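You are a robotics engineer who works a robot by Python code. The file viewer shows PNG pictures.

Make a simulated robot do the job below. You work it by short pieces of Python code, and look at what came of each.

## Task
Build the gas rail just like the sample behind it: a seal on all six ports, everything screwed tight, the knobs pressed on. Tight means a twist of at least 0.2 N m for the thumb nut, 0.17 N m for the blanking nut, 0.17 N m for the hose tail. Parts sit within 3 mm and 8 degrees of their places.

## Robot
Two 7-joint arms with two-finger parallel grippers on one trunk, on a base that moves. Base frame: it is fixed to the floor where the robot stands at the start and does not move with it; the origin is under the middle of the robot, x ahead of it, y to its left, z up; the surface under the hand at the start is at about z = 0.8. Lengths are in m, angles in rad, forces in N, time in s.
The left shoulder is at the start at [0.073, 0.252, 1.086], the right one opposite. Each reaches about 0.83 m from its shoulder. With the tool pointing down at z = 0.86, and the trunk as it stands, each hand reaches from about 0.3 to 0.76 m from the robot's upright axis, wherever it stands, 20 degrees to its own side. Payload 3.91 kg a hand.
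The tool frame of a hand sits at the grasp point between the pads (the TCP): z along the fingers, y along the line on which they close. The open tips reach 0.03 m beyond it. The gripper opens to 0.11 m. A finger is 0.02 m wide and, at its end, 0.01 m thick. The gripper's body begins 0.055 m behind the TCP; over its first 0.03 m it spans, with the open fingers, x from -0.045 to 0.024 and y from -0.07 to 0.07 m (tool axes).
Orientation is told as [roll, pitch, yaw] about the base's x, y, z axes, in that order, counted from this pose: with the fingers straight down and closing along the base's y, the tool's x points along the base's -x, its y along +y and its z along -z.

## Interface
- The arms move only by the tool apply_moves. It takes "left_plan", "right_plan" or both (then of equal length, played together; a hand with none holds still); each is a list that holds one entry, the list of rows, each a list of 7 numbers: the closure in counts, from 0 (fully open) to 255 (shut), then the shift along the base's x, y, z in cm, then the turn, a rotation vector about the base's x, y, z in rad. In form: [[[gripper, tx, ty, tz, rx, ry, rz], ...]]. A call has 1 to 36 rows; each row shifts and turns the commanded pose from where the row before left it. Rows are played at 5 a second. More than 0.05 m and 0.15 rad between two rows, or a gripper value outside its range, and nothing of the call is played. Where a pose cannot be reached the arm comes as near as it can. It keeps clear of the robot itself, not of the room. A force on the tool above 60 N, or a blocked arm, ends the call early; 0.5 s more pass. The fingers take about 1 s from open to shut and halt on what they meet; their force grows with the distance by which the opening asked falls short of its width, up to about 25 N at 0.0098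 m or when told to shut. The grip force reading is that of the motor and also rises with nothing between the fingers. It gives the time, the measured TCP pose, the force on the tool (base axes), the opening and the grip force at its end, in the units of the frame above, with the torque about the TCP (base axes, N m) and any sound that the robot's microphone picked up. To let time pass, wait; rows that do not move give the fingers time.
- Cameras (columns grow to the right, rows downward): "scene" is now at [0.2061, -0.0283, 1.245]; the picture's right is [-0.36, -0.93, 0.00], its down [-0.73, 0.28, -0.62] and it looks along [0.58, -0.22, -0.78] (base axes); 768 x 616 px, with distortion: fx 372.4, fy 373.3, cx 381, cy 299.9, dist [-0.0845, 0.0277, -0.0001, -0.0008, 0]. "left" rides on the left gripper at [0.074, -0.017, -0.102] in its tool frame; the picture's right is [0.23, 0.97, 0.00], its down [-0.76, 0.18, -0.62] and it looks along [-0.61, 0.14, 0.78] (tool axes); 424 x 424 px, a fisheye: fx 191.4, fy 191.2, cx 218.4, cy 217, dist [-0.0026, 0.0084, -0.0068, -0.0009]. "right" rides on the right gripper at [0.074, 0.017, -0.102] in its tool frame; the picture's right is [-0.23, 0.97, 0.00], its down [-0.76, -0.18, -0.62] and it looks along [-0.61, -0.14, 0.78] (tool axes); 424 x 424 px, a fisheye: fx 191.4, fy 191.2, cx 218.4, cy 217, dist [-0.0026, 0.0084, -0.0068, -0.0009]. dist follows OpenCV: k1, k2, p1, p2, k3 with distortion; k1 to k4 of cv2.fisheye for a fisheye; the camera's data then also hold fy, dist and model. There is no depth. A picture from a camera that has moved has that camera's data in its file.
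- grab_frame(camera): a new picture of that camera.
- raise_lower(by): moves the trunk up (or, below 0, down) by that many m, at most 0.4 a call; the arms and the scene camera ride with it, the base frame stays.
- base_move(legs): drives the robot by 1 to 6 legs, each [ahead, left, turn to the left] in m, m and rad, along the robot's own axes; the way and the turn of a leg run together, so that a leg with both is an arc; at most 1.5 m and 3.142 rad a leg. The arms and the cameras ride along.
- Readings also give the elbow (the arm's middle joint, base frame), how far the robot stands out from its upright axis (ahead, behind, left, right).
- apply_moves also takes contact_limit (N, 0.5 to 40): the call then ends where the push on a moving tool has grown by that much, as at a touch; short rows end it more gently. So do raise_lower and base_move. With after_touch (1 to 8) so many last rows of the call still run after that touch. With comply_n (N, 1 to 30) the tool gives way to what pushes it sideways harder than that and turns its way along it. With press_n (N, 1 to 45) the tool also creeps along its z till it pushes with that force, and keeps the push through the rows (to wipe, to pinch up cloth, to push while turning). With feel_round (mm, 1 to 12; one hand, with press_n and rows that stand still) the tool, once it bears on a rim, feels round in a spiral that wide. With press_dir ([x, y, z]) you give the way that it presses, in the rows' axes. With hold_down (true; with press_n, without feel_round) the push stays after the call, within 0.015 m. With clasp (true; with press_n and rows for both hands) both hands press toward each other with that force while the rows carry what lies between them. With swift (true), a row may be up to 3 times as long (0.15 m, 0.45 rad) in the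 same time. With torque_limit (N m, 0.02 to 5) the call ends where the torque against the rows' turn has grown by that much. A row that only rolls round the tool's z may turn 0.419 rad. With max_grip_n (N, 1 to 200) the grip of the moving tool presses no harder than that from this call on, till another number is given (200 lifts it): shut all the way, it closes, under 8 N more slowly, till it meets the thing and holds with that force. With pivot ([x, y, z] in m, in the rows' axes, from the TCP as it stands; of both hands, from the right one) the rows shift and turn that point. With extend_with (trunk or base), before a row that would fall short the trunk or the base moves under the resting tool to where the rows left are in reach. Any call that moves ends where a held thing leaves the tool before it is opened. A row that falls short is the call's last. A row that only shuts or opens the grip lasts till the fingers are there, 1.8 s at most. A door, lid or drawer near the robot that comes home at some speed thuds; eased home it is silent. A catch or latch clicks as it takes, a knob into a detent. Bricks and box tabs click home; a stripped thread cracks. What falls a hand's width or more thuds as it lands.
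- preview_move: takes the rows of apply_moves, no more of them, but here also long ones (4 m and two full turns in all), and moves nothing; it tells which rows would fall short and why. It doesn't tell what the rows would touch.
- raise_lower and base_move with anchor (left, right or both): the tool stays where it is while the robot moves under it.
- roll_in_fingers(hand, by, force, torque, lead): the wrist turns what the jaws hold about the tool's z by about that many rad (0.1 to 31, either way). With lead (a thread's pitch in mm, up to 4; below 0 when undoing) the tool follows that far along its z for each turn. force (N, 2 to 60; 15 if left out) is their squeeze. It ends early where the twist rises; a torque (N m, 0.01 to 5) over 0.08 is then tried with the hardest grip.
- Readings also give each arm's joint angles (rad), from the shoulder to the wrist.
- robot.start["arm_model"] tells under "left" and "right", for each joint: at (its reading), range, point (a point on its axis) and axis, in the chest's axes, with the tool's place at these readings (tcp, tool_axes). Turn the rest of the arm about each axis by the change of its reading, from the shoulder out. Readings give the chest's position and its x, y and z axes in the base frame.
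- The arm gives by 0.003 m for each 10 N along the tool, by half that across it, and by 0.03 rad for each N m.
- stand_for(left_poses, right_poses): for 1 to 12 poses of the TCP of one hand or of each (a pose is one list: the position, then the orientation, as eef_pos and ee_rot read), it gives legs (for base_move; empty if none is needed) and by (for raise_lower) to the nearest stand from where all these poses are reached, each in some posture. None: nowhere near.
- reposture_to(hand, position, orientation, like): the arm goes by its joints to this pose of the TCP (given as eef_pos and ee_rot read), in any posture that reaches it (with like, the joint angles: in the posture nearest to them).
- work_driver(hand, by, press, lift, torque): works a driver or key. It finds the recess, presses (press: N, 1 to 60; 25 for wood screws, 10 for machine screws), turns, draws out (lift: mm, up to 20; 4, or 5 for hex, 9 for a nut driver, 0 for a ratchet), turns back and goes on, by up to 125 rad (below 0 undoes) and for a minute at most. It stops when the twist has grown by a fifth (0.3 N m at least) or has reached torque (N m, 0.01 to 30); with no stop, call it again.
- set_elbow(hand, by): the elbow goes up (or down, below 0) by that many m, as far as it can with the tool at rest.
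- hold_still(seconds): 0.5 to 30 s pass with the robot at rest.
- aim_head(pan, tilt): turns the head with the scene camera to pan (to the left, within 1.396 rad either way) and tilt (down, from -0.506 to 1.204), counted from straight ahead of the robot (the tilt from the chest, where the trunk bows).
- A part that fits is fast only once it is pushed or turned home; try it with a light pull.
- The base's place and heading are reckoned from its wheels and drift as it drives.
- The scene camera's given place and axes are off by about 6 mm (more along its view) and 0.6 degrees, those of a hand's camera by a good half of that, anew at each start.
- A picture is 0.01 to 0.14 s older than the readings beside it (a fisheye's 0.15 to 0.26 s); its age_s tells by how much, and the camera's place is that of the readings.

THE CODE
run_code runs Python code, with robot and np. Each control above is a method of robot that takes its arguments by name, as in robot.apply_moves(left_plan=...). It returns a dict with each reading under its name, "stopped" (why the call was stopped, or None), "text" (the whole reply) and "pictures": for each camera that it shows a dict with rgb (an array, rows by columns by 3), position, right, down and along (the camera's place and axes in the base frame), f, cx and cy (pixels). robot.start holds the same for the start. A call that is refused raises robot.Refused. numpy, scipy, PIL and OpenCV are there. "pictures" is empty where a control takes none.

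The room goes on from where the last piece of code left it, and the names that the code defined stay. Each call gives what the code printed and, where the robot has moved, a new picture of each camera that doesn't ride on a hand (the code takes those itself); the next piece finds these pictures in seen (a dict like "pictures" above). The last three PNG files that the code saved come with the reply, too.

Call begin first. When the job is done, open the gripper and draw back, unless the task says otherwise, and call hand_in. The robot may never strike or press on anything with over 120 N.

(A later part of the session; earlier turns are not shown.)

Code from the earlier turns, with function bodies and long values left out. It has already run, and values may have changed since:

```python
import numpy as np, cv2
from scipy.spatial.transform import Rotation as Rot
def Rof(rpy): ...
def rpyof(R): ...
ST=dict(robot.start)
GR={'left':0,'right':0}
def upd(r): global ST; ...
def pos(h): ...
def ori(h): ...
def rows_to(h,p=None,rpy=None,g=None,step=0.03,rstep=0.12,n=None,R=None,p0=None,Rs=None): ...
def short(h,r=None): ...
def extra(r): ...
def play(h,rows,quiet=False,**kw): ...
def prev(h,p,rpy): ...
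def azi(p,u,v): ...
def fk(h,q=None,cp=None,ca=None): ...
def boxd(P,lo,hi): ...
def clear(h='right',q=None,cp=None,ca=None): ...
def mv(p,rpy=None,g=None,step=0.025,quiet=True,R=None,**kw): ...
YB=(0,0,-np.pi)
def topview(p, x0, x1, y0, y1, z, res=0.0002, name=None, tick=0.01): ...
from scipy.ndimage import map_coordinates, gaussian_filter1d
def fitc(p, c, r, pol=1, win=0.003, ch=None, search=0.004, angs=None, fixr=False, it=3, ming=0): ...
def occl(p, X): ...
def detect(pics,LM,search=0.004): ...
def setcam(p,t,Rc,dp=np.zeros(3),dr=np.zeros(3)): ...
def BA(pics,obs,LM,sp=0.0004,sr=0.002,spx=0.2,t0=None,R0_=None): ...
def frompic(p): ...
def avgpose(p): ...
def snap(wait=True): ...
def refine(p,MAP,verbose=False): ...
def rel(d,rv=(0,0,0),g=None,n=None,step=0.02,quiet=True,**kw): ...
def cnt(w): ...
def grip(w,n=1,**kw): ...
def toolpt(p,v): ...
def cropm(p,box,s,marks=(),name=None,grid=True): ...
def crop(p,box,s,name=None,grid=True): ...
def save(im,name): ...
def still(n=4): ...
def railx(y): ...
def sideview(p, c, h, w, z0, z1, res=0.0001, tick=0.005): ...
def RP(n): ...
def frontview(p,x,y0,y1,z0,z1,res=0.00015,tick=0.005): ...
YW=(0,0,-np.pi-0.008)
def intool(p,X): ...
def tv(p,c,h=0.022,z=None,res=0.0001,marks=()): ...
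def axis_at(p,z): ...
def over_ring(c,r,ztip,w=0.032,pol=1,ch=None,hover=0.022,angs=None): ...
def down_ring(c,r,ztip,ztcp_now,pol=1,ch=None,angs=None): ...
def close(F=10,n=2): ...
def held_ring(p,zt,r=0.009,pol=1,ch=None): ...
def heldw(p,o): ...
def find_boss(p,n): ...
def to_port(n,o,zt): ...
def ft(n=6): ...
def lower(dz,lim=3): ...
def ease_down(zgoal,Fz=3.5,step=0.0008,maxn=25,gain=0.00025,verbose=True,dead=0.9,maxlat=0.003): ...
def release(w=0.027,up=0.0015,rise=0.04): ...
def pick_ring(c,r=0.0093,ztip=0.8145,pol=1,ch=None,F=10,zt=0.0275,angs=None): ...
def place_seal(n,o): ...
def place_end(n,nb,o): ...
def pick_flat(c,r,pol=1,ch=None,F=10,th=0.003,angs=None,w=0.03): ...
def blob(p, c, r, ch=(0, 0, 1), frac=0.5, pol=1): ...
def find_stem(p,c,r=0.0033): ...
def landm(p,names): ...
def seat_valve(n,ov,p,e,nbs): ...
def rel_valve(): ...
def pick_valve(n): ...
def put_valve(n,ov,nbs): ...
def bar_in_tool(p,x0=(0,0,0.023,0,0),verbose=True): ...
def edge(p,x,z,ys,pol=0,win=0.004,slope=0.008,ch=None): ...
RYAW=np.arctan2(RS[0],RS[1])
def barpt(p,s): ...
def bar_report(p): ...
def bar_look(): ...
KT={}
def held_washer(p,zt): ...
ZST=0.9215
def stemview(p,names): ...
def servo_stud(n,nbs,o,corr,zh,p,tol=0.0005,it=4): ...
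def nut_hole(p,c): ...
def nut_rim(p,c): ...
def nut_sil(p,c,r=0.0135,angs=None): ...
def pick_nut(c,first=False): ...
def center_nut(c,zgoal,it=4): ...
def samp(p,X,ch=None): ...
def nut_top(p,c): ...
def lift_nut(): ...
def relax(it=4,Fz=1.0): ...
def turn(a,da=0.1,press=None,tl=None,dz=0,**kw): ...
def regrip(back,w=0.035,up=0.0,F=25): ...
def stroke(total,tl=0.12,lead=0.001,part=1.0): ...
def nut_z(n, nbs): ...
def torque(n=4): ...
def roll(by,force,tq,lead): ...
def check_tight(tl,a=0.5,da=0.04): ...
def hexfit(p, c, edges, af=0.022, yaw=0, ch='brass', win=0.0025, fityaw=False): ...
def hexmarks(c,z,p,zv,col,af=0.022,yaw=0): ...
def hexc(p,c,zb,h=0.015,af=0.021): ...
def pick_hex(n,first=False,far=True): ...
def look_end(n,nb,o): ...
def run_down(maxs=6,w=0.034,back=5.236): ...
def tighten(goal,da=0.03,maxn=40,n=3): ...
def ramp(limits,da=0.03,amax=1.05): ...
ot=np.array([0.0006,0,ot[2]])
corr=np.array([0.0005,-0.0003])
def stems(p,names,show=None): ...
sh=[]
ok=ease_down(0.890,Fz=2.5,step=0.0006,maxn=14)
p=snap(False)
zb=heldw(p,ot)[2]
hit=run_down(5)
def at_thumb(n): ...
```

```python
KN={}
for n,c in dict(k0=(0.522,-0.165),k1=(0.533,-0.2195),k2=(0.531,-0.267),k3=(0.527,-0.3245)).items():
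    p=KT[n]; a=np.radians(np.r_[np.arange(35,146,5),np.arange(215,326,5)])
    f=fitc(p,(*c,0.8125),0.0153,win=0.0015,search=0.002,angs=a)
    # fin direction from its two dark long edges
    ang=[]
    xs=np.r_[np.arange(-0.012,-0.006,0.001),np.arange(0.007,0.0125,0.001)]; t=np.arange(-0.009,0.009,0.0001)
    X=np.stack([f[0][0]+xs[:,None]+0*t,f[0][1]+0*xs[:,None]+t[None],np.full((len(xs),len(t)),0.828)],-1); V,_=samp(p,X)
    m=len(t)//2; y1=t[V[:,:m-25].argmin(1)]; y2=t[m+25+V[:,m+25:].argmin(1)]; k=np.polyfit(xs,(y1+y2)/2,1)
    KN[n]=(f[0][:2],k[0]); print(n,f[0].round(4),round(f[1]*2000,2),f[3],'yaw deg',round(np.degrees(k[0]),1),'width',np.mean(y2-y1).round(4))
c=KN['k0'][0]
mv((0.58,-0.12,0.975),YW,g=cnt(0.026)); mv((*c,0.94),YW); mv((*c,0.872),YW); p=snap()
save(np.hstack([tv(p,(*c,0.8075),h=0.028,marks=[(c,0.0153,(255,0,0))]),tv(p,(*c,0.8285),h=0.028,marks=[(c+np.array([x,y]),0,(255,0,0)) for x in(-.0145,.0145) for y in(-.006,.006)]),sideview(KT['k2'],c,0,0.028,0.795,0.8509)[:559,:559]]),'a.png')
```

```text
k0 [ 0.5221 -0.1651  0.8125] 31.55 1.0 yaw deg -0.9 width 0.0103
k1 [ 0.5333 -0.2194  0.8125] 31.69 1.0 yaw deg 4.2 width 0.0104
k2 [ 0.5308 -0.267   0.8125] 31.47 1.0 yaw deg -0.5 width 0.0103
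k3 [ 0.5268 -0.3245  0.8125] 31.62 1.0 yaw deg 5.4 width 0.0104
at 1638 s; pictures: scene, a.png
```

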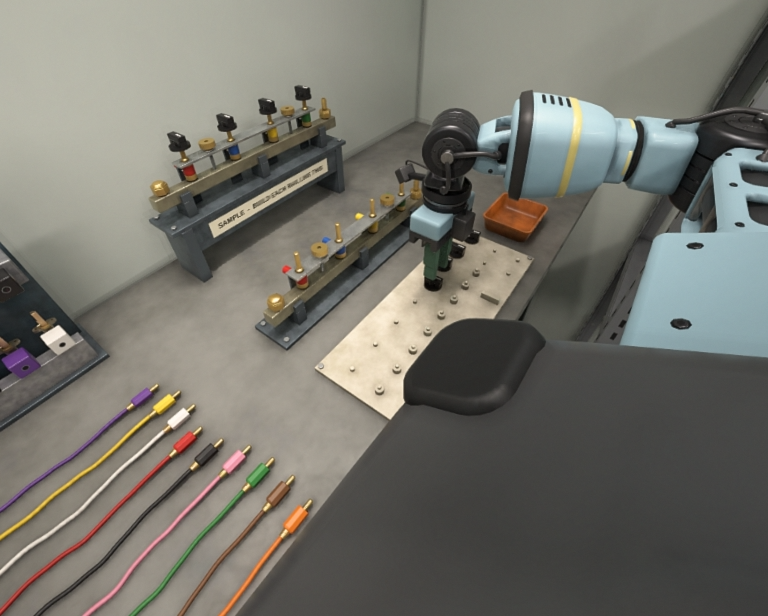

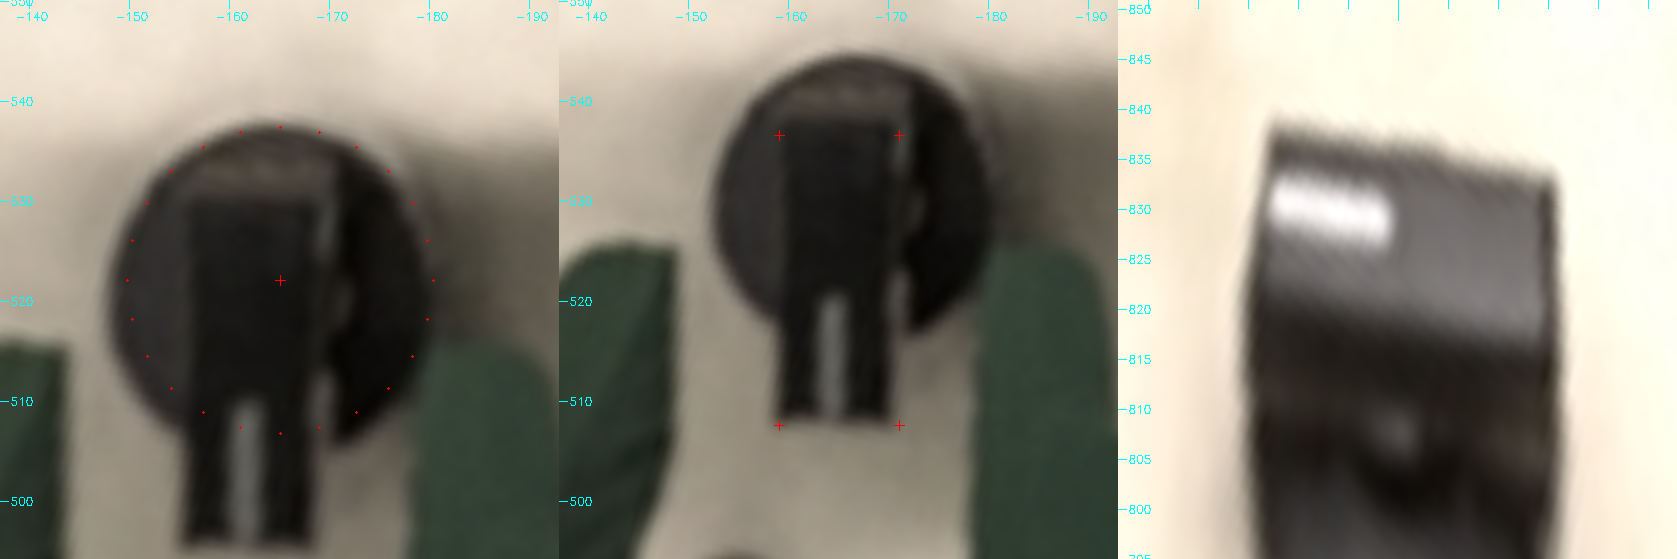

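```python
def knob_c(p,c,zb):
    f=fitc(p,(c[0],c[1],zb),0.0157,win=0.0015,search=0.002,angs=np.radians(np.arange(-45,46,4)),fixr=True)
    t=np.arange(-0.004,0.004,0.0001); ys=np.linspace(-0.003,0.003,7)
    X=np.stack([c[0]-0.0145+t[None]+0*ys[:,None],c[1]+ys[:,None]+0*t[None],np.full((7,len(t)),zb+0.0205)],-1); V,_=samp(p,X)
    G=gaussian_filter1d(V,3,axis=1,order=1,mode='nearest'); xf=c[0]+np.median(t[G.argmin(1)])
    # the white mark gives the fin's line
    t2=np.arange(-0.005,0.005,0.0001); xs=np.arange(-0.011,-0.003,0.001)
    X=np.stack([xf+xs[:,None]+0*t2[None],c[1]+t2[None]+0*xs[:,None],np.full((len(xs),len(t2)),zb+0.0205)],-1); V,_=samp(p,X); ym=c[1]+np.median(t2[gaussian_filter1d(V,4,axis=1).argmax(1)])
    return np.array([(f[0][0]+xf)/2,f[0][1]]),dict(skirt=((f[0][:2]-c[:2])*1000).round(2),inl=round(f[3],2),far=round((xf-c[0])*1000,2),mark=round((ym-c[1])*1000,2))
def pick_knob(n,first=False):
    c,yw=KN[n]; Yk=(0,0,-np.pi+yw)
    if not first: mv((0.58,c[1],0.98),YW,g=cnt(0.026)); mv((*c,0.94),Yk); mv((*c,0.872),Yk,step=0.015)
    p=snap(); cc,q=knob_c(p,c,0.8075); d=cc-axis_at(p,0.82)[:2]; print((d*1000).round(2),q); assert np.linalg.norm(d)<0.004
    rel((d[0],d[1],0),rv=Rot.from_matrix(Rof(Yk)@p['R'].T).as_rotvec()); lower(p['tcp'][2]-0.8505,2.5)
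    for k in range(3):
        p=snap(); cc,q=knob_c(p,c,0.8075); d=cc-axis_at(p,0.82)[:2]; dz=0.8505-p['tcp'][2]; print('low',(d*1000).round(2),q,p['tcp'].round(4))
        if np.linalg.norm(d)<0.0006 and abs(dz)<0.001: break
        rel((d[0]*.7,d[1]*.7,dz*0.6))
    close(25); zg=snap(False)['tcp'][2]; rel((0,0,0.015),step=0.003,contact_limit=6); rel((0,0,0.11)); mv((0.60,-0.10,0.985),YW)
    p=snap(); b=toolpt(p,(0,0,zg-0.8075))[0]; cc,q=knob_c(p,b[:2],b[2]); o=intool(p,(*cc,b[2])); print('held',(o*1000).round(2),q,p['w'])
    return o,np.hstack([tv(p,b,marks=[(cc,0.0157,(255,0,0))]),tv(p,b+[0,0,0.0205],marks=[(cc+np.array([x,y]),0,(255,0,0)) for x in(-.0145,.0145) for y in(-.006,.006)])])
ok_,a=pick_knob('k0',True); save(a,'a.png')
```

```text
[0.3  1.62] {'skirt': array([-0.11,  0.55]), 'inl': np.float64(1.0), 'far': np.float64(-0.1), 'mark': np.float64(0.8)}
lower [ 0.5229 -0.1644  0.8509] free [-0.1, 0.2, -0.6]  
low [0.63 0.3 ] {'skirt': array([1.27, 0.54]), 'inl': np.float64(1.0), 'far': np.float64(1.6), 'mark': np.float64(0.75)} [ 0.5229 -0.1649  0.8503]
low [0.62 0.27] {'skirt': array([1.27, 0.47]), 'inl': np.float64(1.0), 'far': np.float64(1.6), 'mark': np.float64(0.7)} [ 0.5229 -0.1649  0.8503]
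low [-0.67  0.51] {'skirt': array([1.29, 0.95]), 'inl': np.float64(1.0), 'far': np.float64(1.6), 'mark': np.float64(1.2)} [ 0.5242 -0.1647  0.8503]
closed right p=[0.5241, -0.164, 0.8498] rpy=[0.0, 0.0, 3.122] F=[0.0, 0.5, 0.0] M=[0.0, -0.02, 0.0] w=0.0108 gf=24.6 right joints allow a turn about the tool's z of: [2.618, -3.316] | stops so far: 1
held [-3.000e-01  2.000e-02  4.288e+01] {'skirt': array([-0.5 , -0.02]), 'inl': np.float64(1.0), 'far': np.float64(-0.1), 'mark': np.float64(0.1)} 0.0108
at 1652 s; pictures: scene, a.png
```

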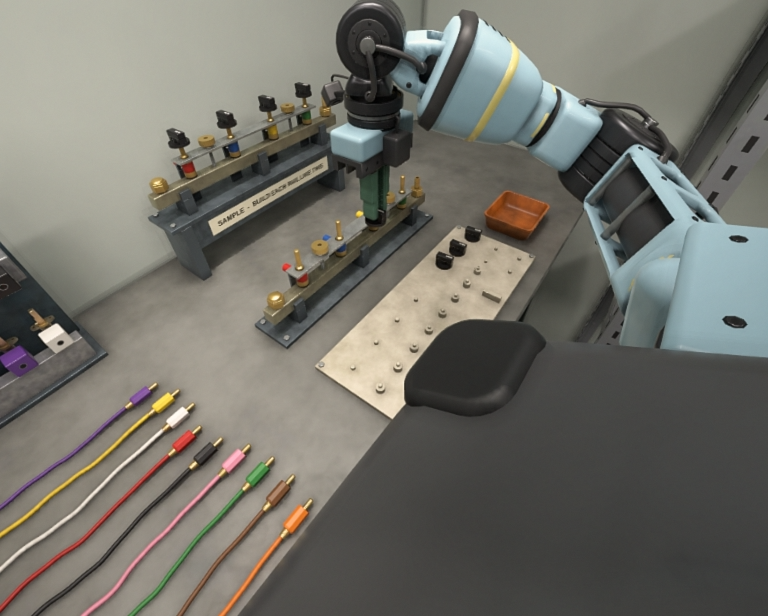

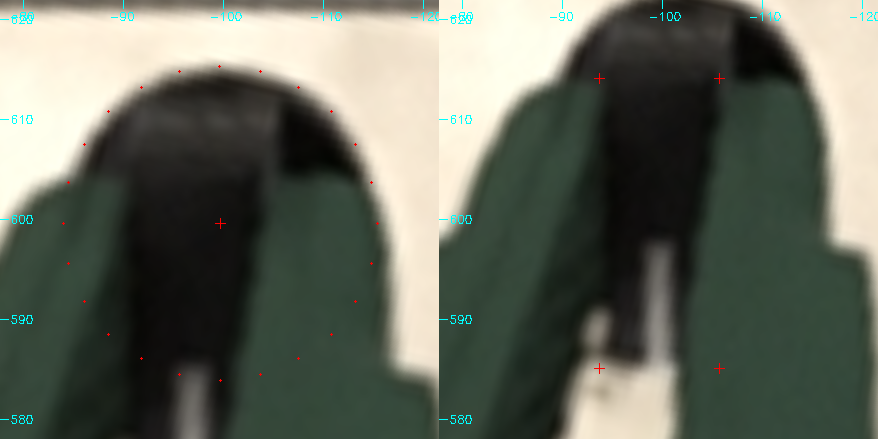

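```python
def nutlm(p,t):
    c=np.array([*RP(t),0.905]); g=fitc(p,c,0.003,pol=1,win=0.001,search=0.003); print('  nut lm',((g[0]-c)[:2]*1000).round(2),round(g[1]*1000,2),round(g[3],2)); return (g[0]-c)[:2],g
def over_stem(n,t,o):
    xy=RP(n)-(Rof(YW)@o)[:2]; zt=0.9275+o[2]
    mv((0.62,xy[1],0.99),YW); mv((xy[0]-0.023,xy[1],zt+0.003),YW,step=0.012); p=snap(); sh=[]
    e=stems(p,[n],sh); l0,g=nutlm(p,t); sh.append(tv(p,g[0],h=0.011,res=0.00005,marks=[(g[0],g[1],(255,0,0))]))
    corr=e-l0; e1=l0
    for k in range(4):
        Y=heldw(p,o); d=RP(n)+e1+corr-Y[:2]; print('d',(d*1000).round(2),round(Y[2],4))
        if np.linalg.norm(d)<0.0005 and Y[2]<0.9265: break
        gn=1 if k<2 else .7
        rel((d[0]*gn,d[1]*gn,(0.9275 if k==0 else 0.925)-Y[2] if (k<2 or Y[2]>0.9265) else 0),step=0.01,rv=Rot.from_matrix(Rof(YW)@p['R'].T).as_rotvec()*(k==0)); p=snap(); e1,g=nutlm(p,t)
        assert np.linalg.norm(e1)<0.0035
    sh.append(tv(p,g[0],h=0.011,res=0.00005,marks=[(g[0],g[1],(255,0,0))]))
    return p,np.hstack(sh)
p,a=over_stem('p0','t0',ok_); save(a,'a.png')
```

```text
stem p0 edge [ 0.83 -0.22] 1.0 blob [1.79 2.92] 3.78
  nut lm [ 0.83 -0.08] 3.3 0.79
d [26.02  1.93] 0.9314
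  nut lm [0.91 0.31] 3.21 0.83
d [0.47 0.02] 0.9262
at 1656 s; pictures: scene, a.png
```

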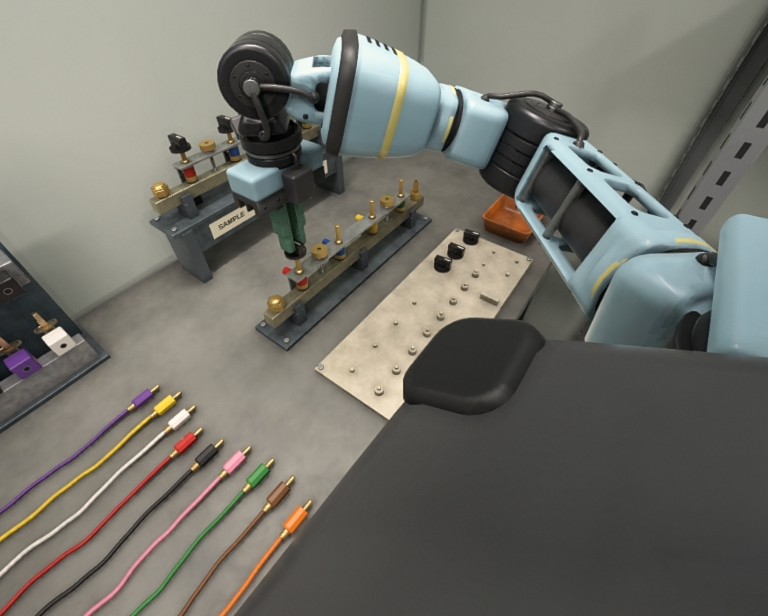

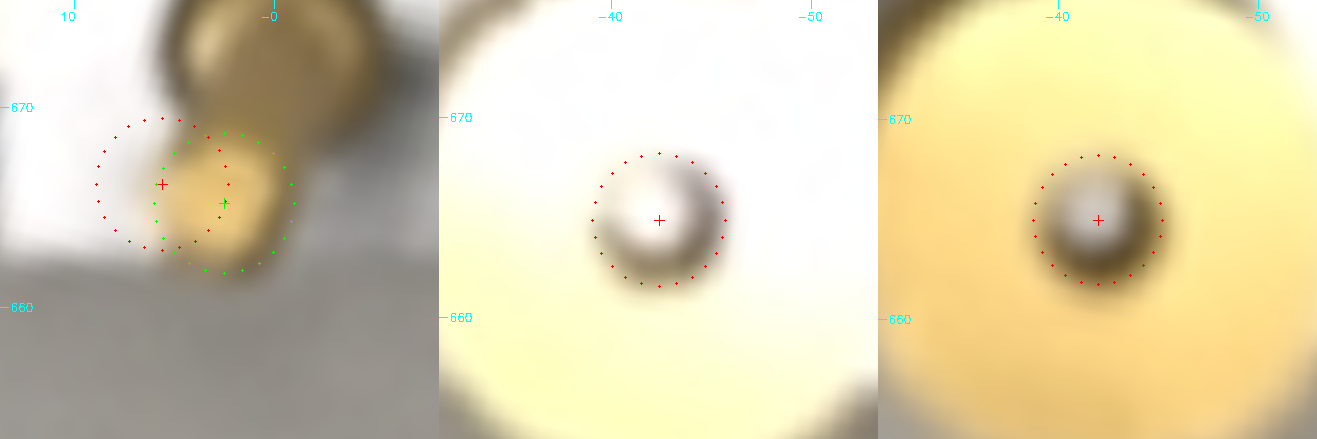

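```python
rel((0.0003,0.0002,0)); lower(0.012,2); ok=ease_down(0.9105+ok_[2],Fz=3,step=0.0006,maxn=16); p=snap(False); print(ok,'knob bottom',heldw(p,ok_)[2])
```

```text
lower [0.6664 0.0026 0.9575] free [-0.3, -0.1, -0.2]  
  [0.6669 0.0027 0.9573] [ 0.6 -0.3 -0.7] [-0.02, 0.02, 0.01]
  [0.6669 0.0027 0.9574] [-0.2  0.3  0. ] [-0.01, 0.02, -0.03]
  [0.6652 0.0042 0.9585] [-0.4  0.   0.2] [0.02, -0.02, 0.03]
  [0.6651 0.0042 0.9585] [-0.4  0.  -0.2] [0.0, 0.01, -0.02]
  [0.6668 0.0045 0.9552] [0.  0.9 0.4] [-0.01, -0.01, 0.05]
  [0.6669 0.0035 0.9549] [-1.   0.6 -0.5] [-0.01, -0.03, -0.01]
  [0.6669 0.0035 0.9549] [ 0.9 -0.4  0.3] [0.02, -0.02, 0.0]
  [0.6669 0.0035 0.9548] [0.9 0.1 2.5] [0.0, 0.0, 0.0]
  [0.6668 0.0035 0.9548] [0.2 0.2 2.7] [0.01, -0.01, -0.01]
  [0.6666 0.0034 0.9551] [ 0.2 -0.7  4.1] [0.0, -0.03, -0.01]
True knob bottom 0.9121298039027812
at 1671 s; pictures: scene
```

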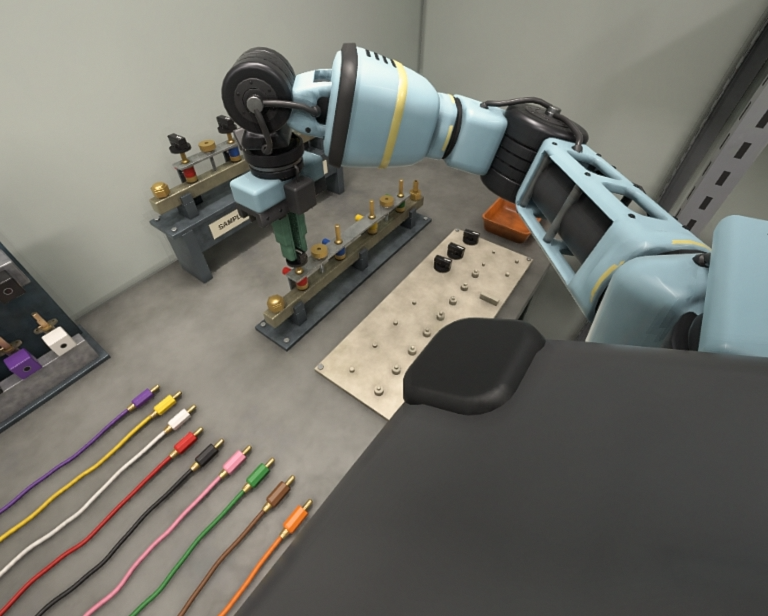

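```python
def press(F,n=8):
    r=upd(robot.apply_moves(right_plan=[[[GR['right'],0,0,0,0,0,0]]*n],press_n=F))
    ex=' | '.join(l for l in extra(r).split(' | ') if not l.startswith(('right joints allow','stops so far')))
    print('press',F,pos('right'),r['right_force'],r['right_moment'],'w',r['right_grip_width'],ex); return ex
for F in(8,12,16,20):
    ex=press(F)
    if 'click' in ex: break
```

```text
press 8 [0.6664 0.0035 0.9551] [1.6, -2.9, 8.2] [-0.08, -0.02, 0.03] w 0.0108 
press 12 [0.6664 0.0034 0.9551] [-0.2, -1.1, 12.3] [-0.03, 0.0, -0.01] w 0.0108 
press 16 [0.6659 0.004  0.9552] [-1.0, -1.1, 15.1] [-0.05, 0.08, 0.0] w 0.0108 
press 20 [0.6659 0.004  0.9552] [0.4, -2.5, 19.9] [-0.03, 0.06, 0.03] w 0.0108
at 1678 s; pictures: scene
```

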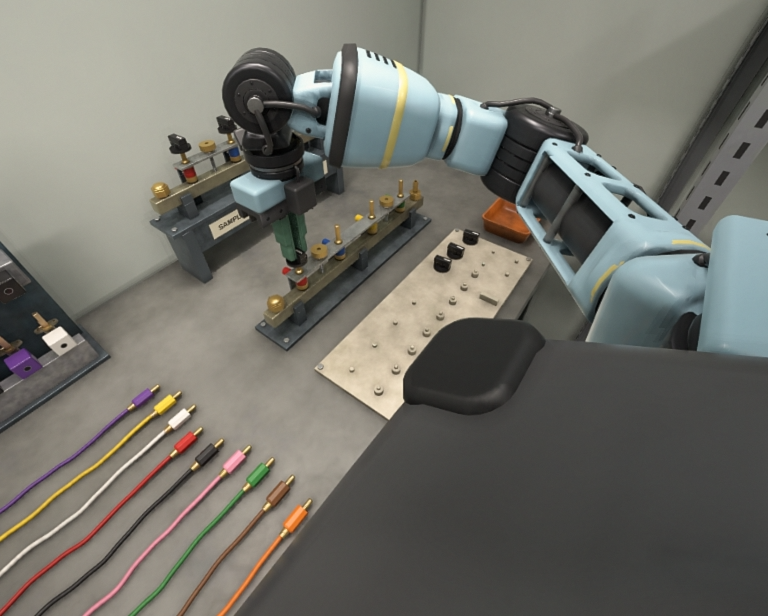

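```python
def pull_test(Fp=3.0,maxup=0.004):
    for k in range(5):
        F=ft(4)[0]
        if abs(F[2])<1.2: break
        rel((0,0,F[2]*0.00028))
    z0=pos('right')[2]; up=0
    while up<maxup:
        rel((0,0,0.0005)); up+=0.0005; F=ft(4)[0]; print('  up',round(up*1000,1),pos('right')[2],F)
        if F[2]<-Fp: rel((0,0,F[2]*0.0003)); return True
    return False
print(pull_test())
```

```text
up 0.5 0.9552 [-0.4  0.6  0. ]
  up 1.0 0.9552 [-0.3  0.8 -2.1]
  up 1.5 0.9552 [-0.8  1.5 -2.4]
  up 2.0 0.9552 [-1.2  0.4 -5.8]
True
at 1689 s; pictures: scene
```

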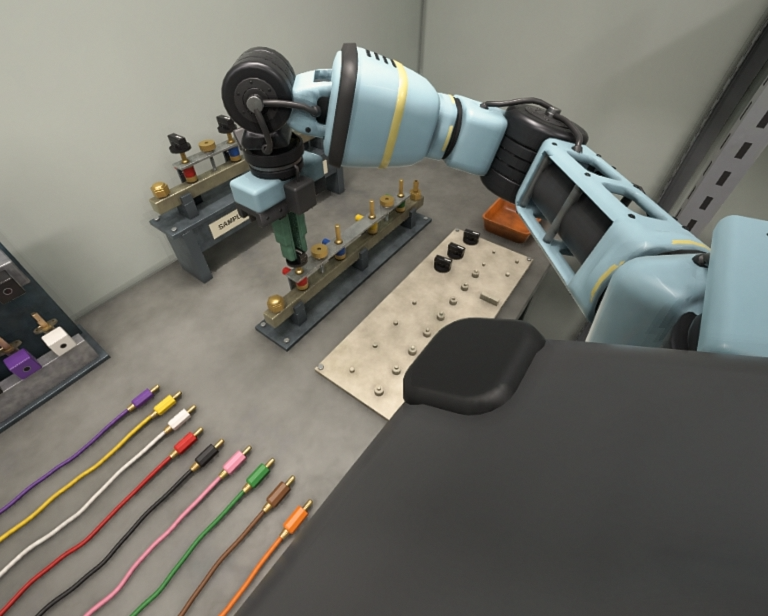

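```python
def unload():
    for k in range(4):
        F=ft(4)[0]
        if abs(F[2])<1.5: break
        rel((0,0,F[2]*0.00028))
def leave_knob():
    press(18); unload(); grip(0.024,3); rel((0,0,0.035),step=0.01)
def fit_knob(k,n,t):
    o,a=pick_knob(k); assert np.linalg.norm(o[:2])<0.002 and 0.009<ST['right_grip_width']<0.0125
    p,b=over_stem(n,t,o); save(np.hstack([a[:,:439],b]),k+'.png')
    lower(heldw(p,o)[2]-0.9135,2); ok=ease_down(0.9095+o[2],Fz=3,step=0.0007,maxn=20,verbose=False); p=snap(False); zb=heldw(p,o)[2]; print(ok,'knob bottom',zb)
    if not ok or zb>0.9145: print('NOT ON'); return False
    press(10); press(20); fast=pull_test(); print('fast',fast)
    if fast: leave_knob()
    return fast
leave_knob(); print(fit_knob('k1','p1','t0'))
```

```text
press 18 [0.6659 0.0042 0.9552] [-0.7, -1.4, 19.1] [-0.1, 0.1, -0.05] w 0.0108 
[ 0.25 -1.72] {'skirt': array([0.61, 0.47]), 'inl': np.float64(1.0), 'far': np.float64(0.5), 'mark': np.float64(-0.15)}
lower [ 0.5333 -0.2186  0.8509] free [0.6, 0.7, 0.0]  
low [ 0.68 -0.15] {'skirt': array([0.16, 0.35]), 'inl': np.float64(1.0), 'far': np.float64(0.4), 'mark': np.float64(-0.2)} [ 0.533  -0.219   0.8505]
low [ 0.81 -0.1 ] {'skirt': array([ 1.13, -0.53]), 'inl': np.float64(1.0), 'far': np.float64(1.3), 'mark': np.float64(-1.0)} [ 0.5338 -0.2199  0.8493]
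low [-0.57 -0.72] {'skirt': array([ 0.76, -0.85]), 'inl': np.float64(1.0), 'far': np.float64(0.6), 'mark': np.float64(4.9)} [ 0.5347 -0.2196  0.8513]
closed right p=[0.5342, -0.2207, 0.8506] rpy=[-0.007, 0.003, -3.065] F=[-1.2, -0.7, 0.3] M=[0.02, -0.01, 0.0] w=0.011 gf=25.1 right joints allow a turn about the tool's z of: [2.793, -2.967] | stops so far: 1
held [ 0.13  0.19 43.21] {'skirt': array([-0.05, -0.19]), 'inl': np.float64(1.0), 'far': np.float64(0.3), 'mark': np.float64(0.1)} 0.011
  stem p1 edge [0.79 0.34] 1.0 blob [1.45 3.71] 3.84
  nut lm [ 1.2  -0.23] 3.12 0.71
d [ 2.427e+01 -1.000e-02] 0.931
  nut lm [2.24 0.03] 3.2 0.75
d [ 0.01 -0.59] 0.9272
  nut lm [ 0.67 -0.29] 3.07 0.65
d [-0.78  0.45] 0.9257
  nut lm [ 0.6  -1.17] 3.13 0.71
d [ 0.1  -0.84] 0.9249
  nut lm [ 0.44 -0.52] 3.31 0.71
lower [ 0.6649 -0.0874  0.9618] touch [-0.1, 0.2, 0.4]  
True knob bottom 0.9118755209829068
press 10 [ 0.665  -0.0882  0.9555] [-0.1, -0.8, 9.3] [0.02, -0.08, -0.01] w 0.0109 
press 20 [ 0.6649 -0.0881  0.9554] [-0.5, -1.7, 18.8] [-0.03, 0.04, -0.01] w 0.0109 
  up 0.5 0.9555 [-1.4  1.7  0.3]
  up 1.0 0.9555 [-2.4  1.5 -1.4]
  up 1.5 0.9555 [-1.2  1.2 -3.8]
fast True
press 18 [ 0.665  -0.0881  0.9554] [0.1, -1.5, 18.1] [-0.04, 0.04, 0.02] w 0.0109 
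True
at 1766 s; pictures: scene, k1.png
```

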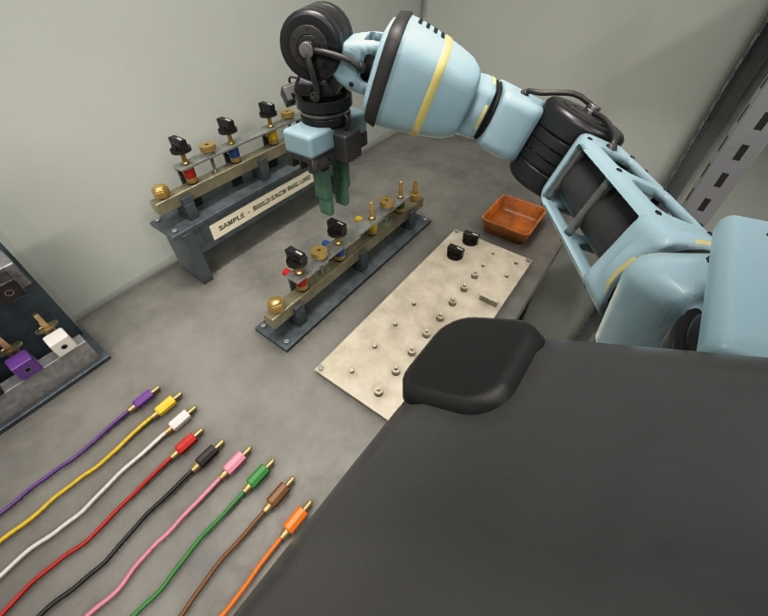

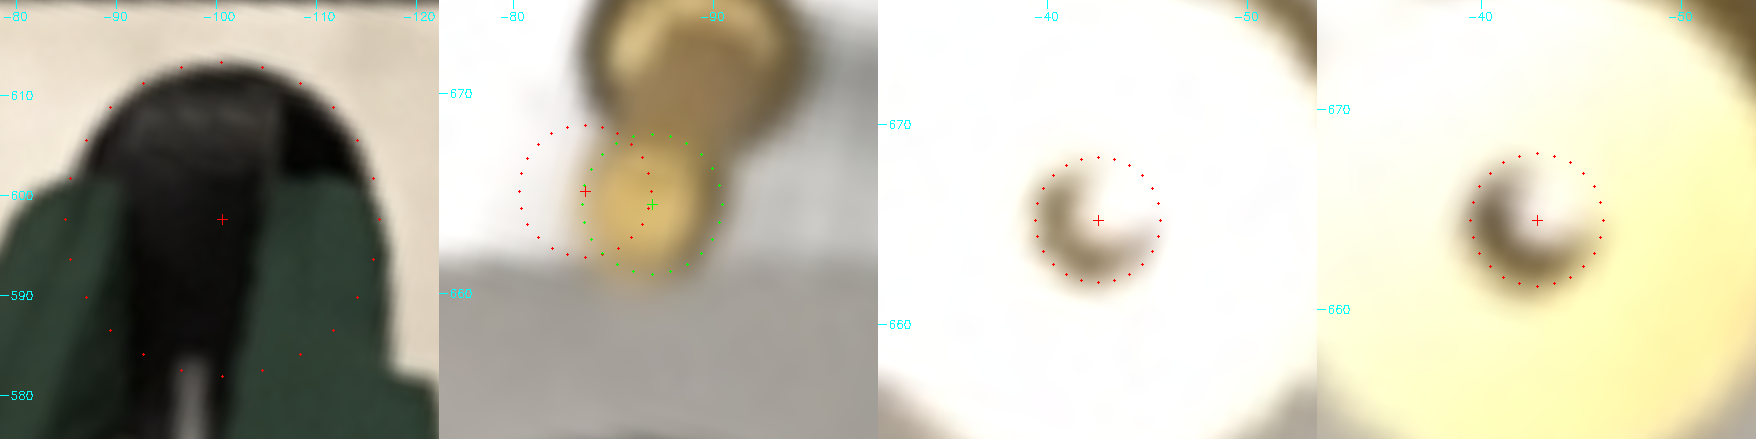

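```python
if fit_knob('k2','p2','t1'): print(fit_knob('k3','p3','t1'))
```

```text
[1.25 1.34] {'skirt': array([ 1.21, -0.57]), 'inl': np.float64(1.0), 'far': np.float64(1.6), 'mark': np.float64(-0.5)}
lower [ 0.5312 -0.2657  0.8487] free [0.1, -0.5, 0.0]  
low [ 0.93 -1.14] {'skirt': array([ 0.7 , -0.31]), 'inl': np.float64(1.0), 'far': np.float64(0.9), 'mark': np.float64(-0.1)} [ 0.5307 -0.2661  0.8492]
low [ 0.61 -0.28] {'skirt': array([ 0.67, -0.08]), 'inl': np.float64(1.0), 'far': np.float64(1.0), 'mark': np.float64(0.05)} [ 0.531  -0.2667  0.8488]
low [-0.23  0.52] {'skirt': array([0.77, 0.6 ]), 'inl': np.float64(1.0), 'far': np.float64(1.0), 'mark': np.float64(0.75)} [ 0.5319 -0.2668  0.8502]
closed right p=[0.5325, -0.2668, 0.8503] rpy=[0.002, 0.001, 3.127] F=[0.8, -0.4, -0.1] M=[0.01, -0.04, -0.01] w=0.0108 gf=25.1 right joints allow a turn about the tool's z of: [2.967, -2.967] | stops so far: 1
held [-3.700e-01 -4.000e-02  4.281e+01] {'skirt': array([-0.44,  0.04]), 'inl': np.float64(1.0), 'far': np.float64(-0.3), 'mark': np.float64(0.2)} 0.0107
  stem p2 edge [0.15 0.14] 1.0 blob [1.37 4.26] 3.9
  nut lm [0.45 0.34] 3.23 0.92
d [23.39 -0.07] 0.9301
  nut lm [0.77 0.53] 3.28 0.88
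d [ 1.   -0.13] 0.9262
  nut lm [0.55 0.17] 3.16 1.0
d [-0.18  0.15] 0.925
lower [ 0.6642 -0.1764  0.9648] touch [0.0, -0.4, -0.6]  
True knob bottom 0.9108822645625144
press 10 [ 0.6631 -0.1772  0.954 ] [0.7, -1.5, 10.1] [-0.04, 0.05, -0.02] w 0.0107 
press 20 [ 0.663  -0.1772  0.954 ] [1.6, -2.3, 21.4] [-0.08, 0.15, 0.03] w 0.0107 
  up 0.5 0.954 [ 0.  -0.2 -0.2]
  up 1.0 0.954 [-2.5  1.5  0.1]
  up 1.5 0.954 [-0.9 -0.3 -3. ]
  up 2.0 0.954 [-1.9  0.2 -5.8]
fast True
press 18 [ 0.6631 -0.1772  0.954 ] [-0.7, -1.6, 18.5] [-0.11, 0.23, 0.04] w 0.0107 
[1.27 1.86] {'skirt': array([0.9 , 0.26]), 'inl': np.float64(1.0), 'far': np.float64(0.9), 'mark': np.float64(2.35)}
lower [ 0.5283 -0.3253  0.8508] free [1.0, 0.5, 0.1]  
low [-0.41  0.88] {'skirt': array([0.95, 0.48]), 'inl': np.float64(1.0), 'far': np.float64(1.1), 'mark': np.float64(-0.35)} [ 0.5281 -0.3249  0.851 ]
low [0.15 0.25] {'skirt': array([ 1.24, -0.43]), 'inl': np.float64(1.0), 'far': np.float64(1.4), 'mark': np.float64(4.9)} [ 0.5278 -0.3252  0.8503]
closed right p=[0.5278, -0.325, 0.8504] rpy=[0.0, 0.006, -3.053] F=[-0.3, -0.7, -0.5] M=[0.03, 0.0, 0.02] w=0.0108 gf=25.1 right joints allow a turn about the tool's z of: [3.142, -2.618] | stops so far: 1
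held [-5.000e-02  1.000e-02  4.278e+01] {'skirt': array([-0.  , -0.01]), 'inl': np.float64(1.0), 'far': np.float64(-0.1), 'mark': np.float64(0.1)} 0.0108
  stem p3 edge [-0.03 -0.36] 1.0 blob [1.25 3.35] 4.1
  nut lm [ 1.08 -1.47] 3.15 0.71
d [22.35  0.53] 0.93
  nut lm [ 0.89 -1.06] 3.28 0.77
d [-0.46 -0.01] 0.9271
  nut lm [ 2.33 -1.18] 3.31 0.71
d [ 0.24 -0.43] 0.9242
lower [ 0.6624 -0.2672  0.9647] touch [-0.1, -0.4, 0.1]  
True knob bottom 0.9120868291337696
press 10 [ 0.6618 -0.2665  0.9548] [1.2, -1.4, 10.4] [-0.04, -0.01, 0.03] w 0.0108 
press 20 [ 0.662  -0.2671  0.9551] [1.8, -3.1, 18.9] [-0.09, 0.07, 0.01] w 0.0108 
  up 0.5 0.9551 [-0.4  0.5  0.3]
  up 1.0 0.9549 [-2.1 -0.5 -3.2]
fast True
press 18 [ 0.6625 -0.2665  0.9549] [0.8, -2.9, 19.1] [-0.12, 0.11, 0.03] w 0.0108 
True
at 1909 s; pictures: scene, k2.png, k3.png
```

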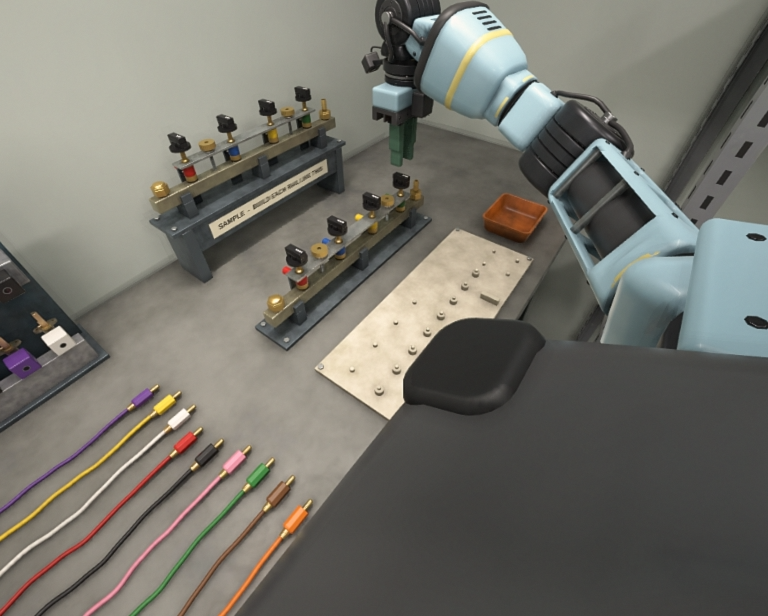

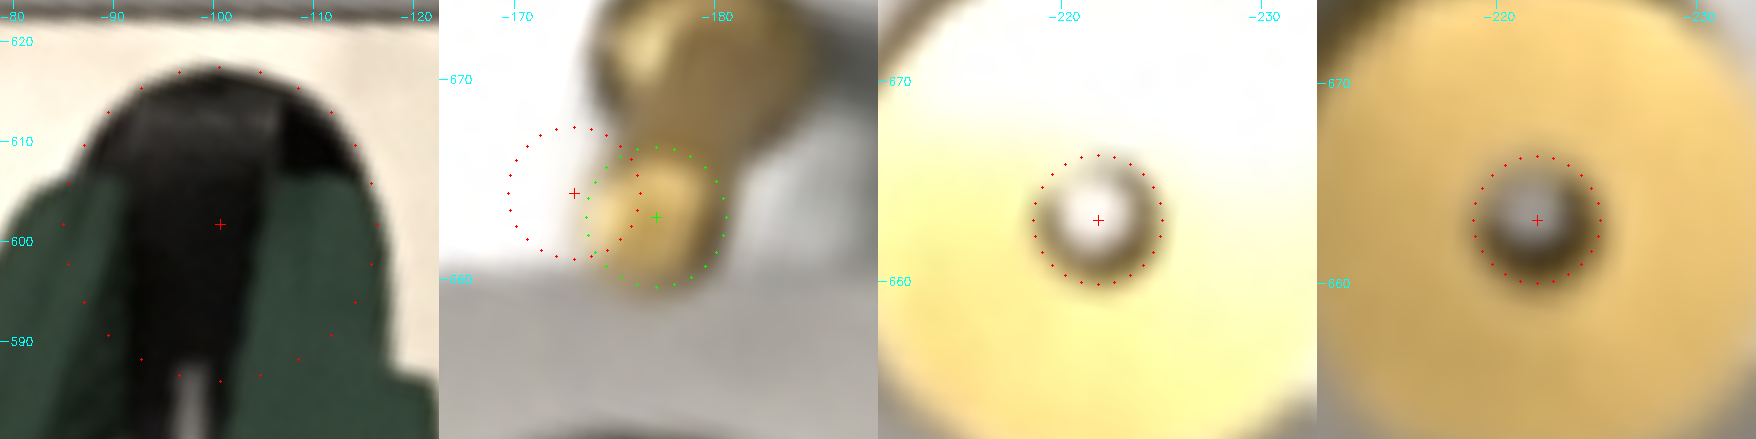

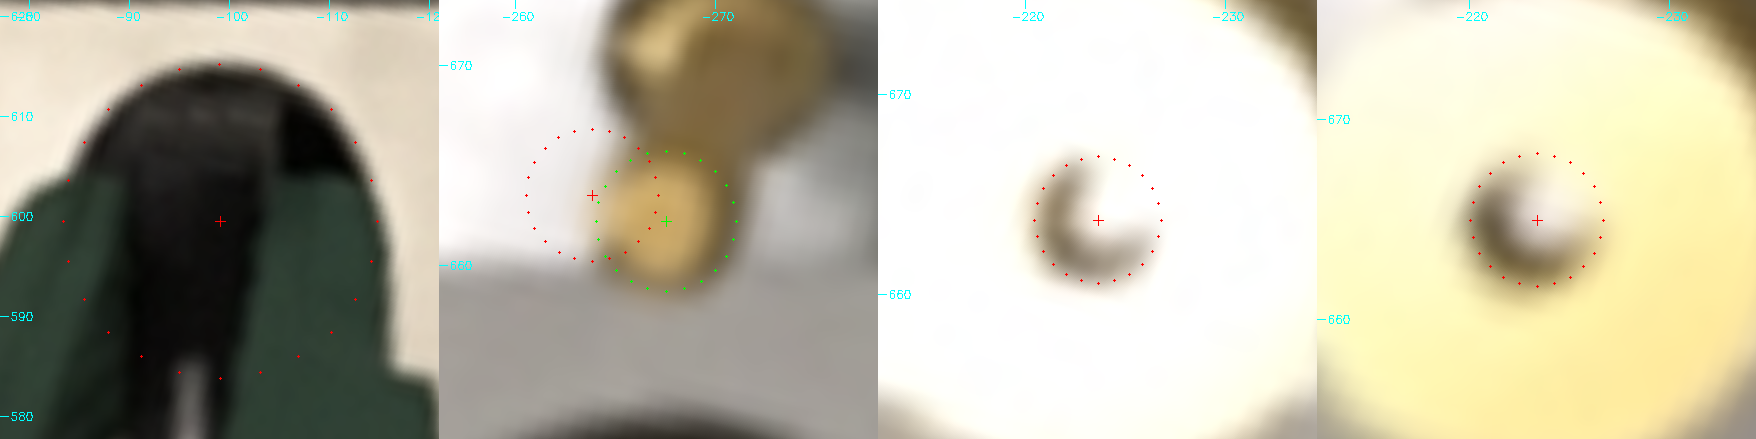

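```python
ims=[]
for n in('p3','p2','p1','p0'):
    mv((RP(n)[0]-0.069,RP(n)[1]+0.0155,0.985),YW); mv((RP(n)[0]-0.069,RP(n)[1]+0.0155,0.975),YW); p=snap(); c=RP(n)
    f=fitc(p,(*c,0.917),0.0157,win=0.0015,search=0.002,angs=np.radians(np.r_[np.arange(35,146,5),np.arange(215,326,5)]))
    xs=np.r_[np.arange(-0.012,-0.006,0.001),np.arange(0.007,0.0125,0.001)]; t=np.arange(-0.009,0.009,0.0001)
    X=np.stack([f[0][0]+xs[:,None]+0*t,f[0][1]+0*xs[:,None]+t[None],np.full((len(xs),len(t)),0.932)],-1); V,_=samp(p,X)
    m=len(t)//2; y1=t[V[:,:m-25].argmin(1)]; y2=t[m+25+V[:,m+25:].argmin(1)]; k=np.polyfit(xs,(y1+y2)/2,1)
    print(n,'off',((f[0][:2]-c)*1000).round(1),'yaw vs rail',round(np.degrees(k[0]+RYAW),1)); ims.append(topview(p,c[0]-0.025,c[0]+0.04,c[1]-0.025,c[1]+0.025,0.917,res=0.000125)[:519,:399])
save(np.hstack(ims[::-1]),'c.png')
R45=Rot.from_rotvec([0,-np.radians(50),0]).as_matrix()@Rof(YB)
mv((0.56,-0.08,0.98),YW,g=0); FV=[]
for y in(-0.07,-0.21):
    print(robot.preview_move(right_plan=[rows_to('right',(0.565,y,0.885),R=R45,step=0.05,rstep=0.15)])['text'])
```

```text
p3 off [-0.5  0.8] yaw vs rail -0.4
p2 off [-1.1  0.5] yaw vs rail -0.3
p1 off [0.6 0.1] yaw vs rail -0.1
p0 off [0.2 0.3] yaw vs rail -0.4
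every row is in reach
every row is in reach
at 1920 s; pictures: scene, c.png
```

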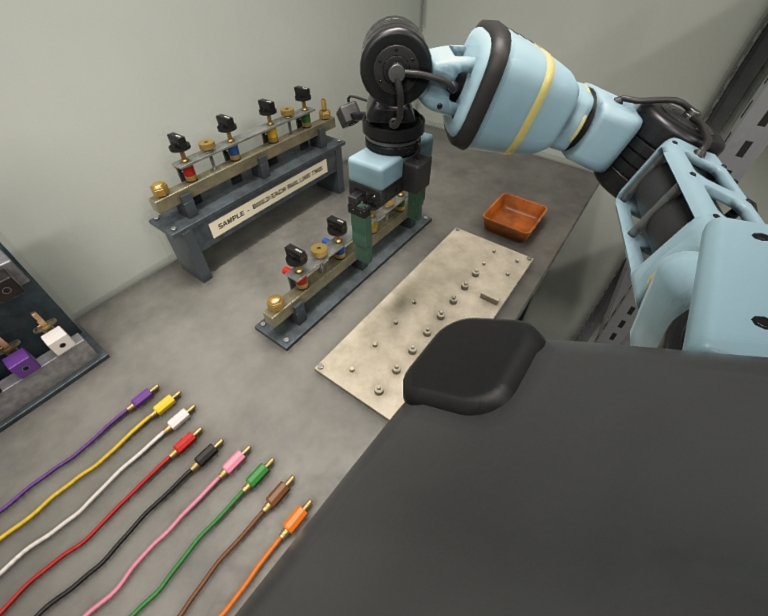

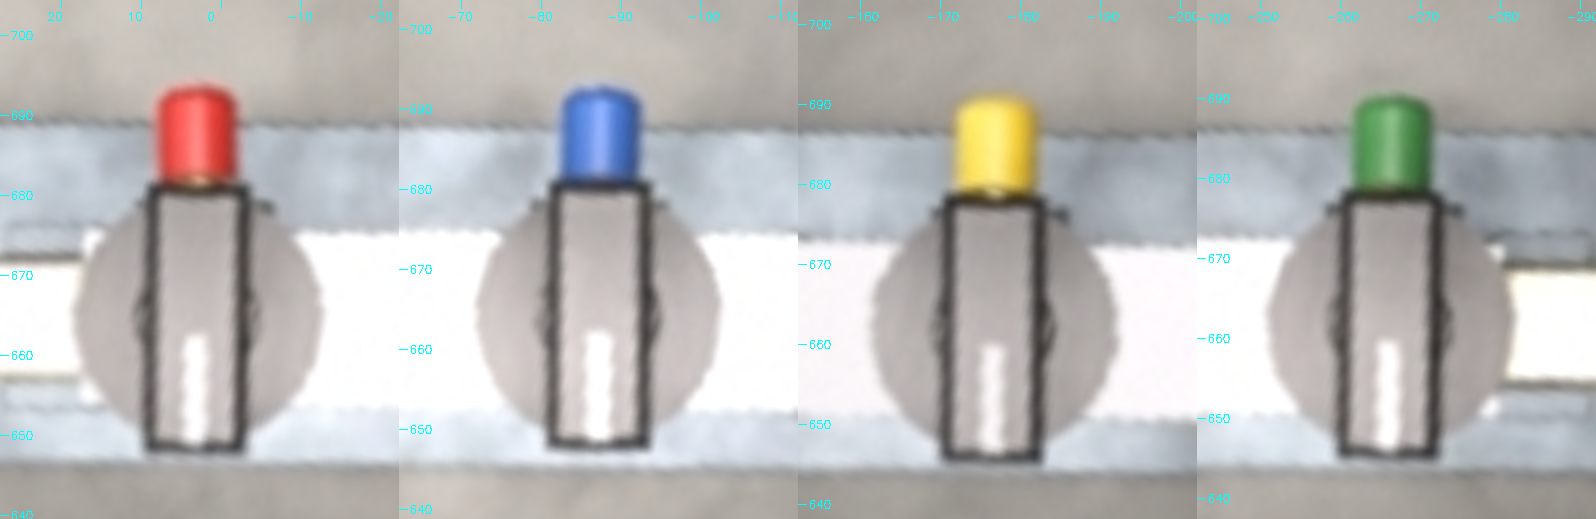

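```python
mv((0.565,-0.06,0.94),R=Rot.from_rotvec([0,-np.radians(25),0]).as_matrix()@Rof(YB)); 
for y in(-0.05,-0.14,-0.23):
    mv((0.565,y,0.885),R=R45,quiet=False,step=0.015); FV.append(snap())
mv((0.565,-0.2,0.95),R=R45); mv((0.55,-0.15,0.99),YW)
def gridless(p,x,y0,y1,z0,z1): return frontview(p,x,y0,y1,z0,z1)
dz=0.108
a=frontview(FV[0],0.6645,-0.12,0.09,0.951-dz,1.059-dz+0.0001); b=frontview(FV[2],0.6625,-0.35,-0.14,0.951-dz,1.059-dz+0.0001)
save(a,'a.png'); save(b,'b.png')
```

```text
right p=[0.5658, -0.0496, 0.8847] rpy=[-0.009, 0.87, 3.14] F=[0.0, 0.8, 0.3] M=[0.0, -0.01, 0.01] w=0.1103 gf=0.1 clr 0.106
right p=[0.5647, -0.1399, 0.886] rpy=[0.001, 0.876, 3.139] F=[-1.0, 0.5, -0.2] M=[-0.02, 0.01, -0.01] w=0.1103 gf=0.1 clr 0.122
right p=[0.5648, -0.2296, 0.8854] rpy=[-0.001, 0.876, 3.141] F=[0.8, 0.0, -0.6] M=[0.0, 0.02, -0.03] w=0.1103 gf=0.2 clr 0.119
at 1931 s; pictures: scene, a.png, b.png
```

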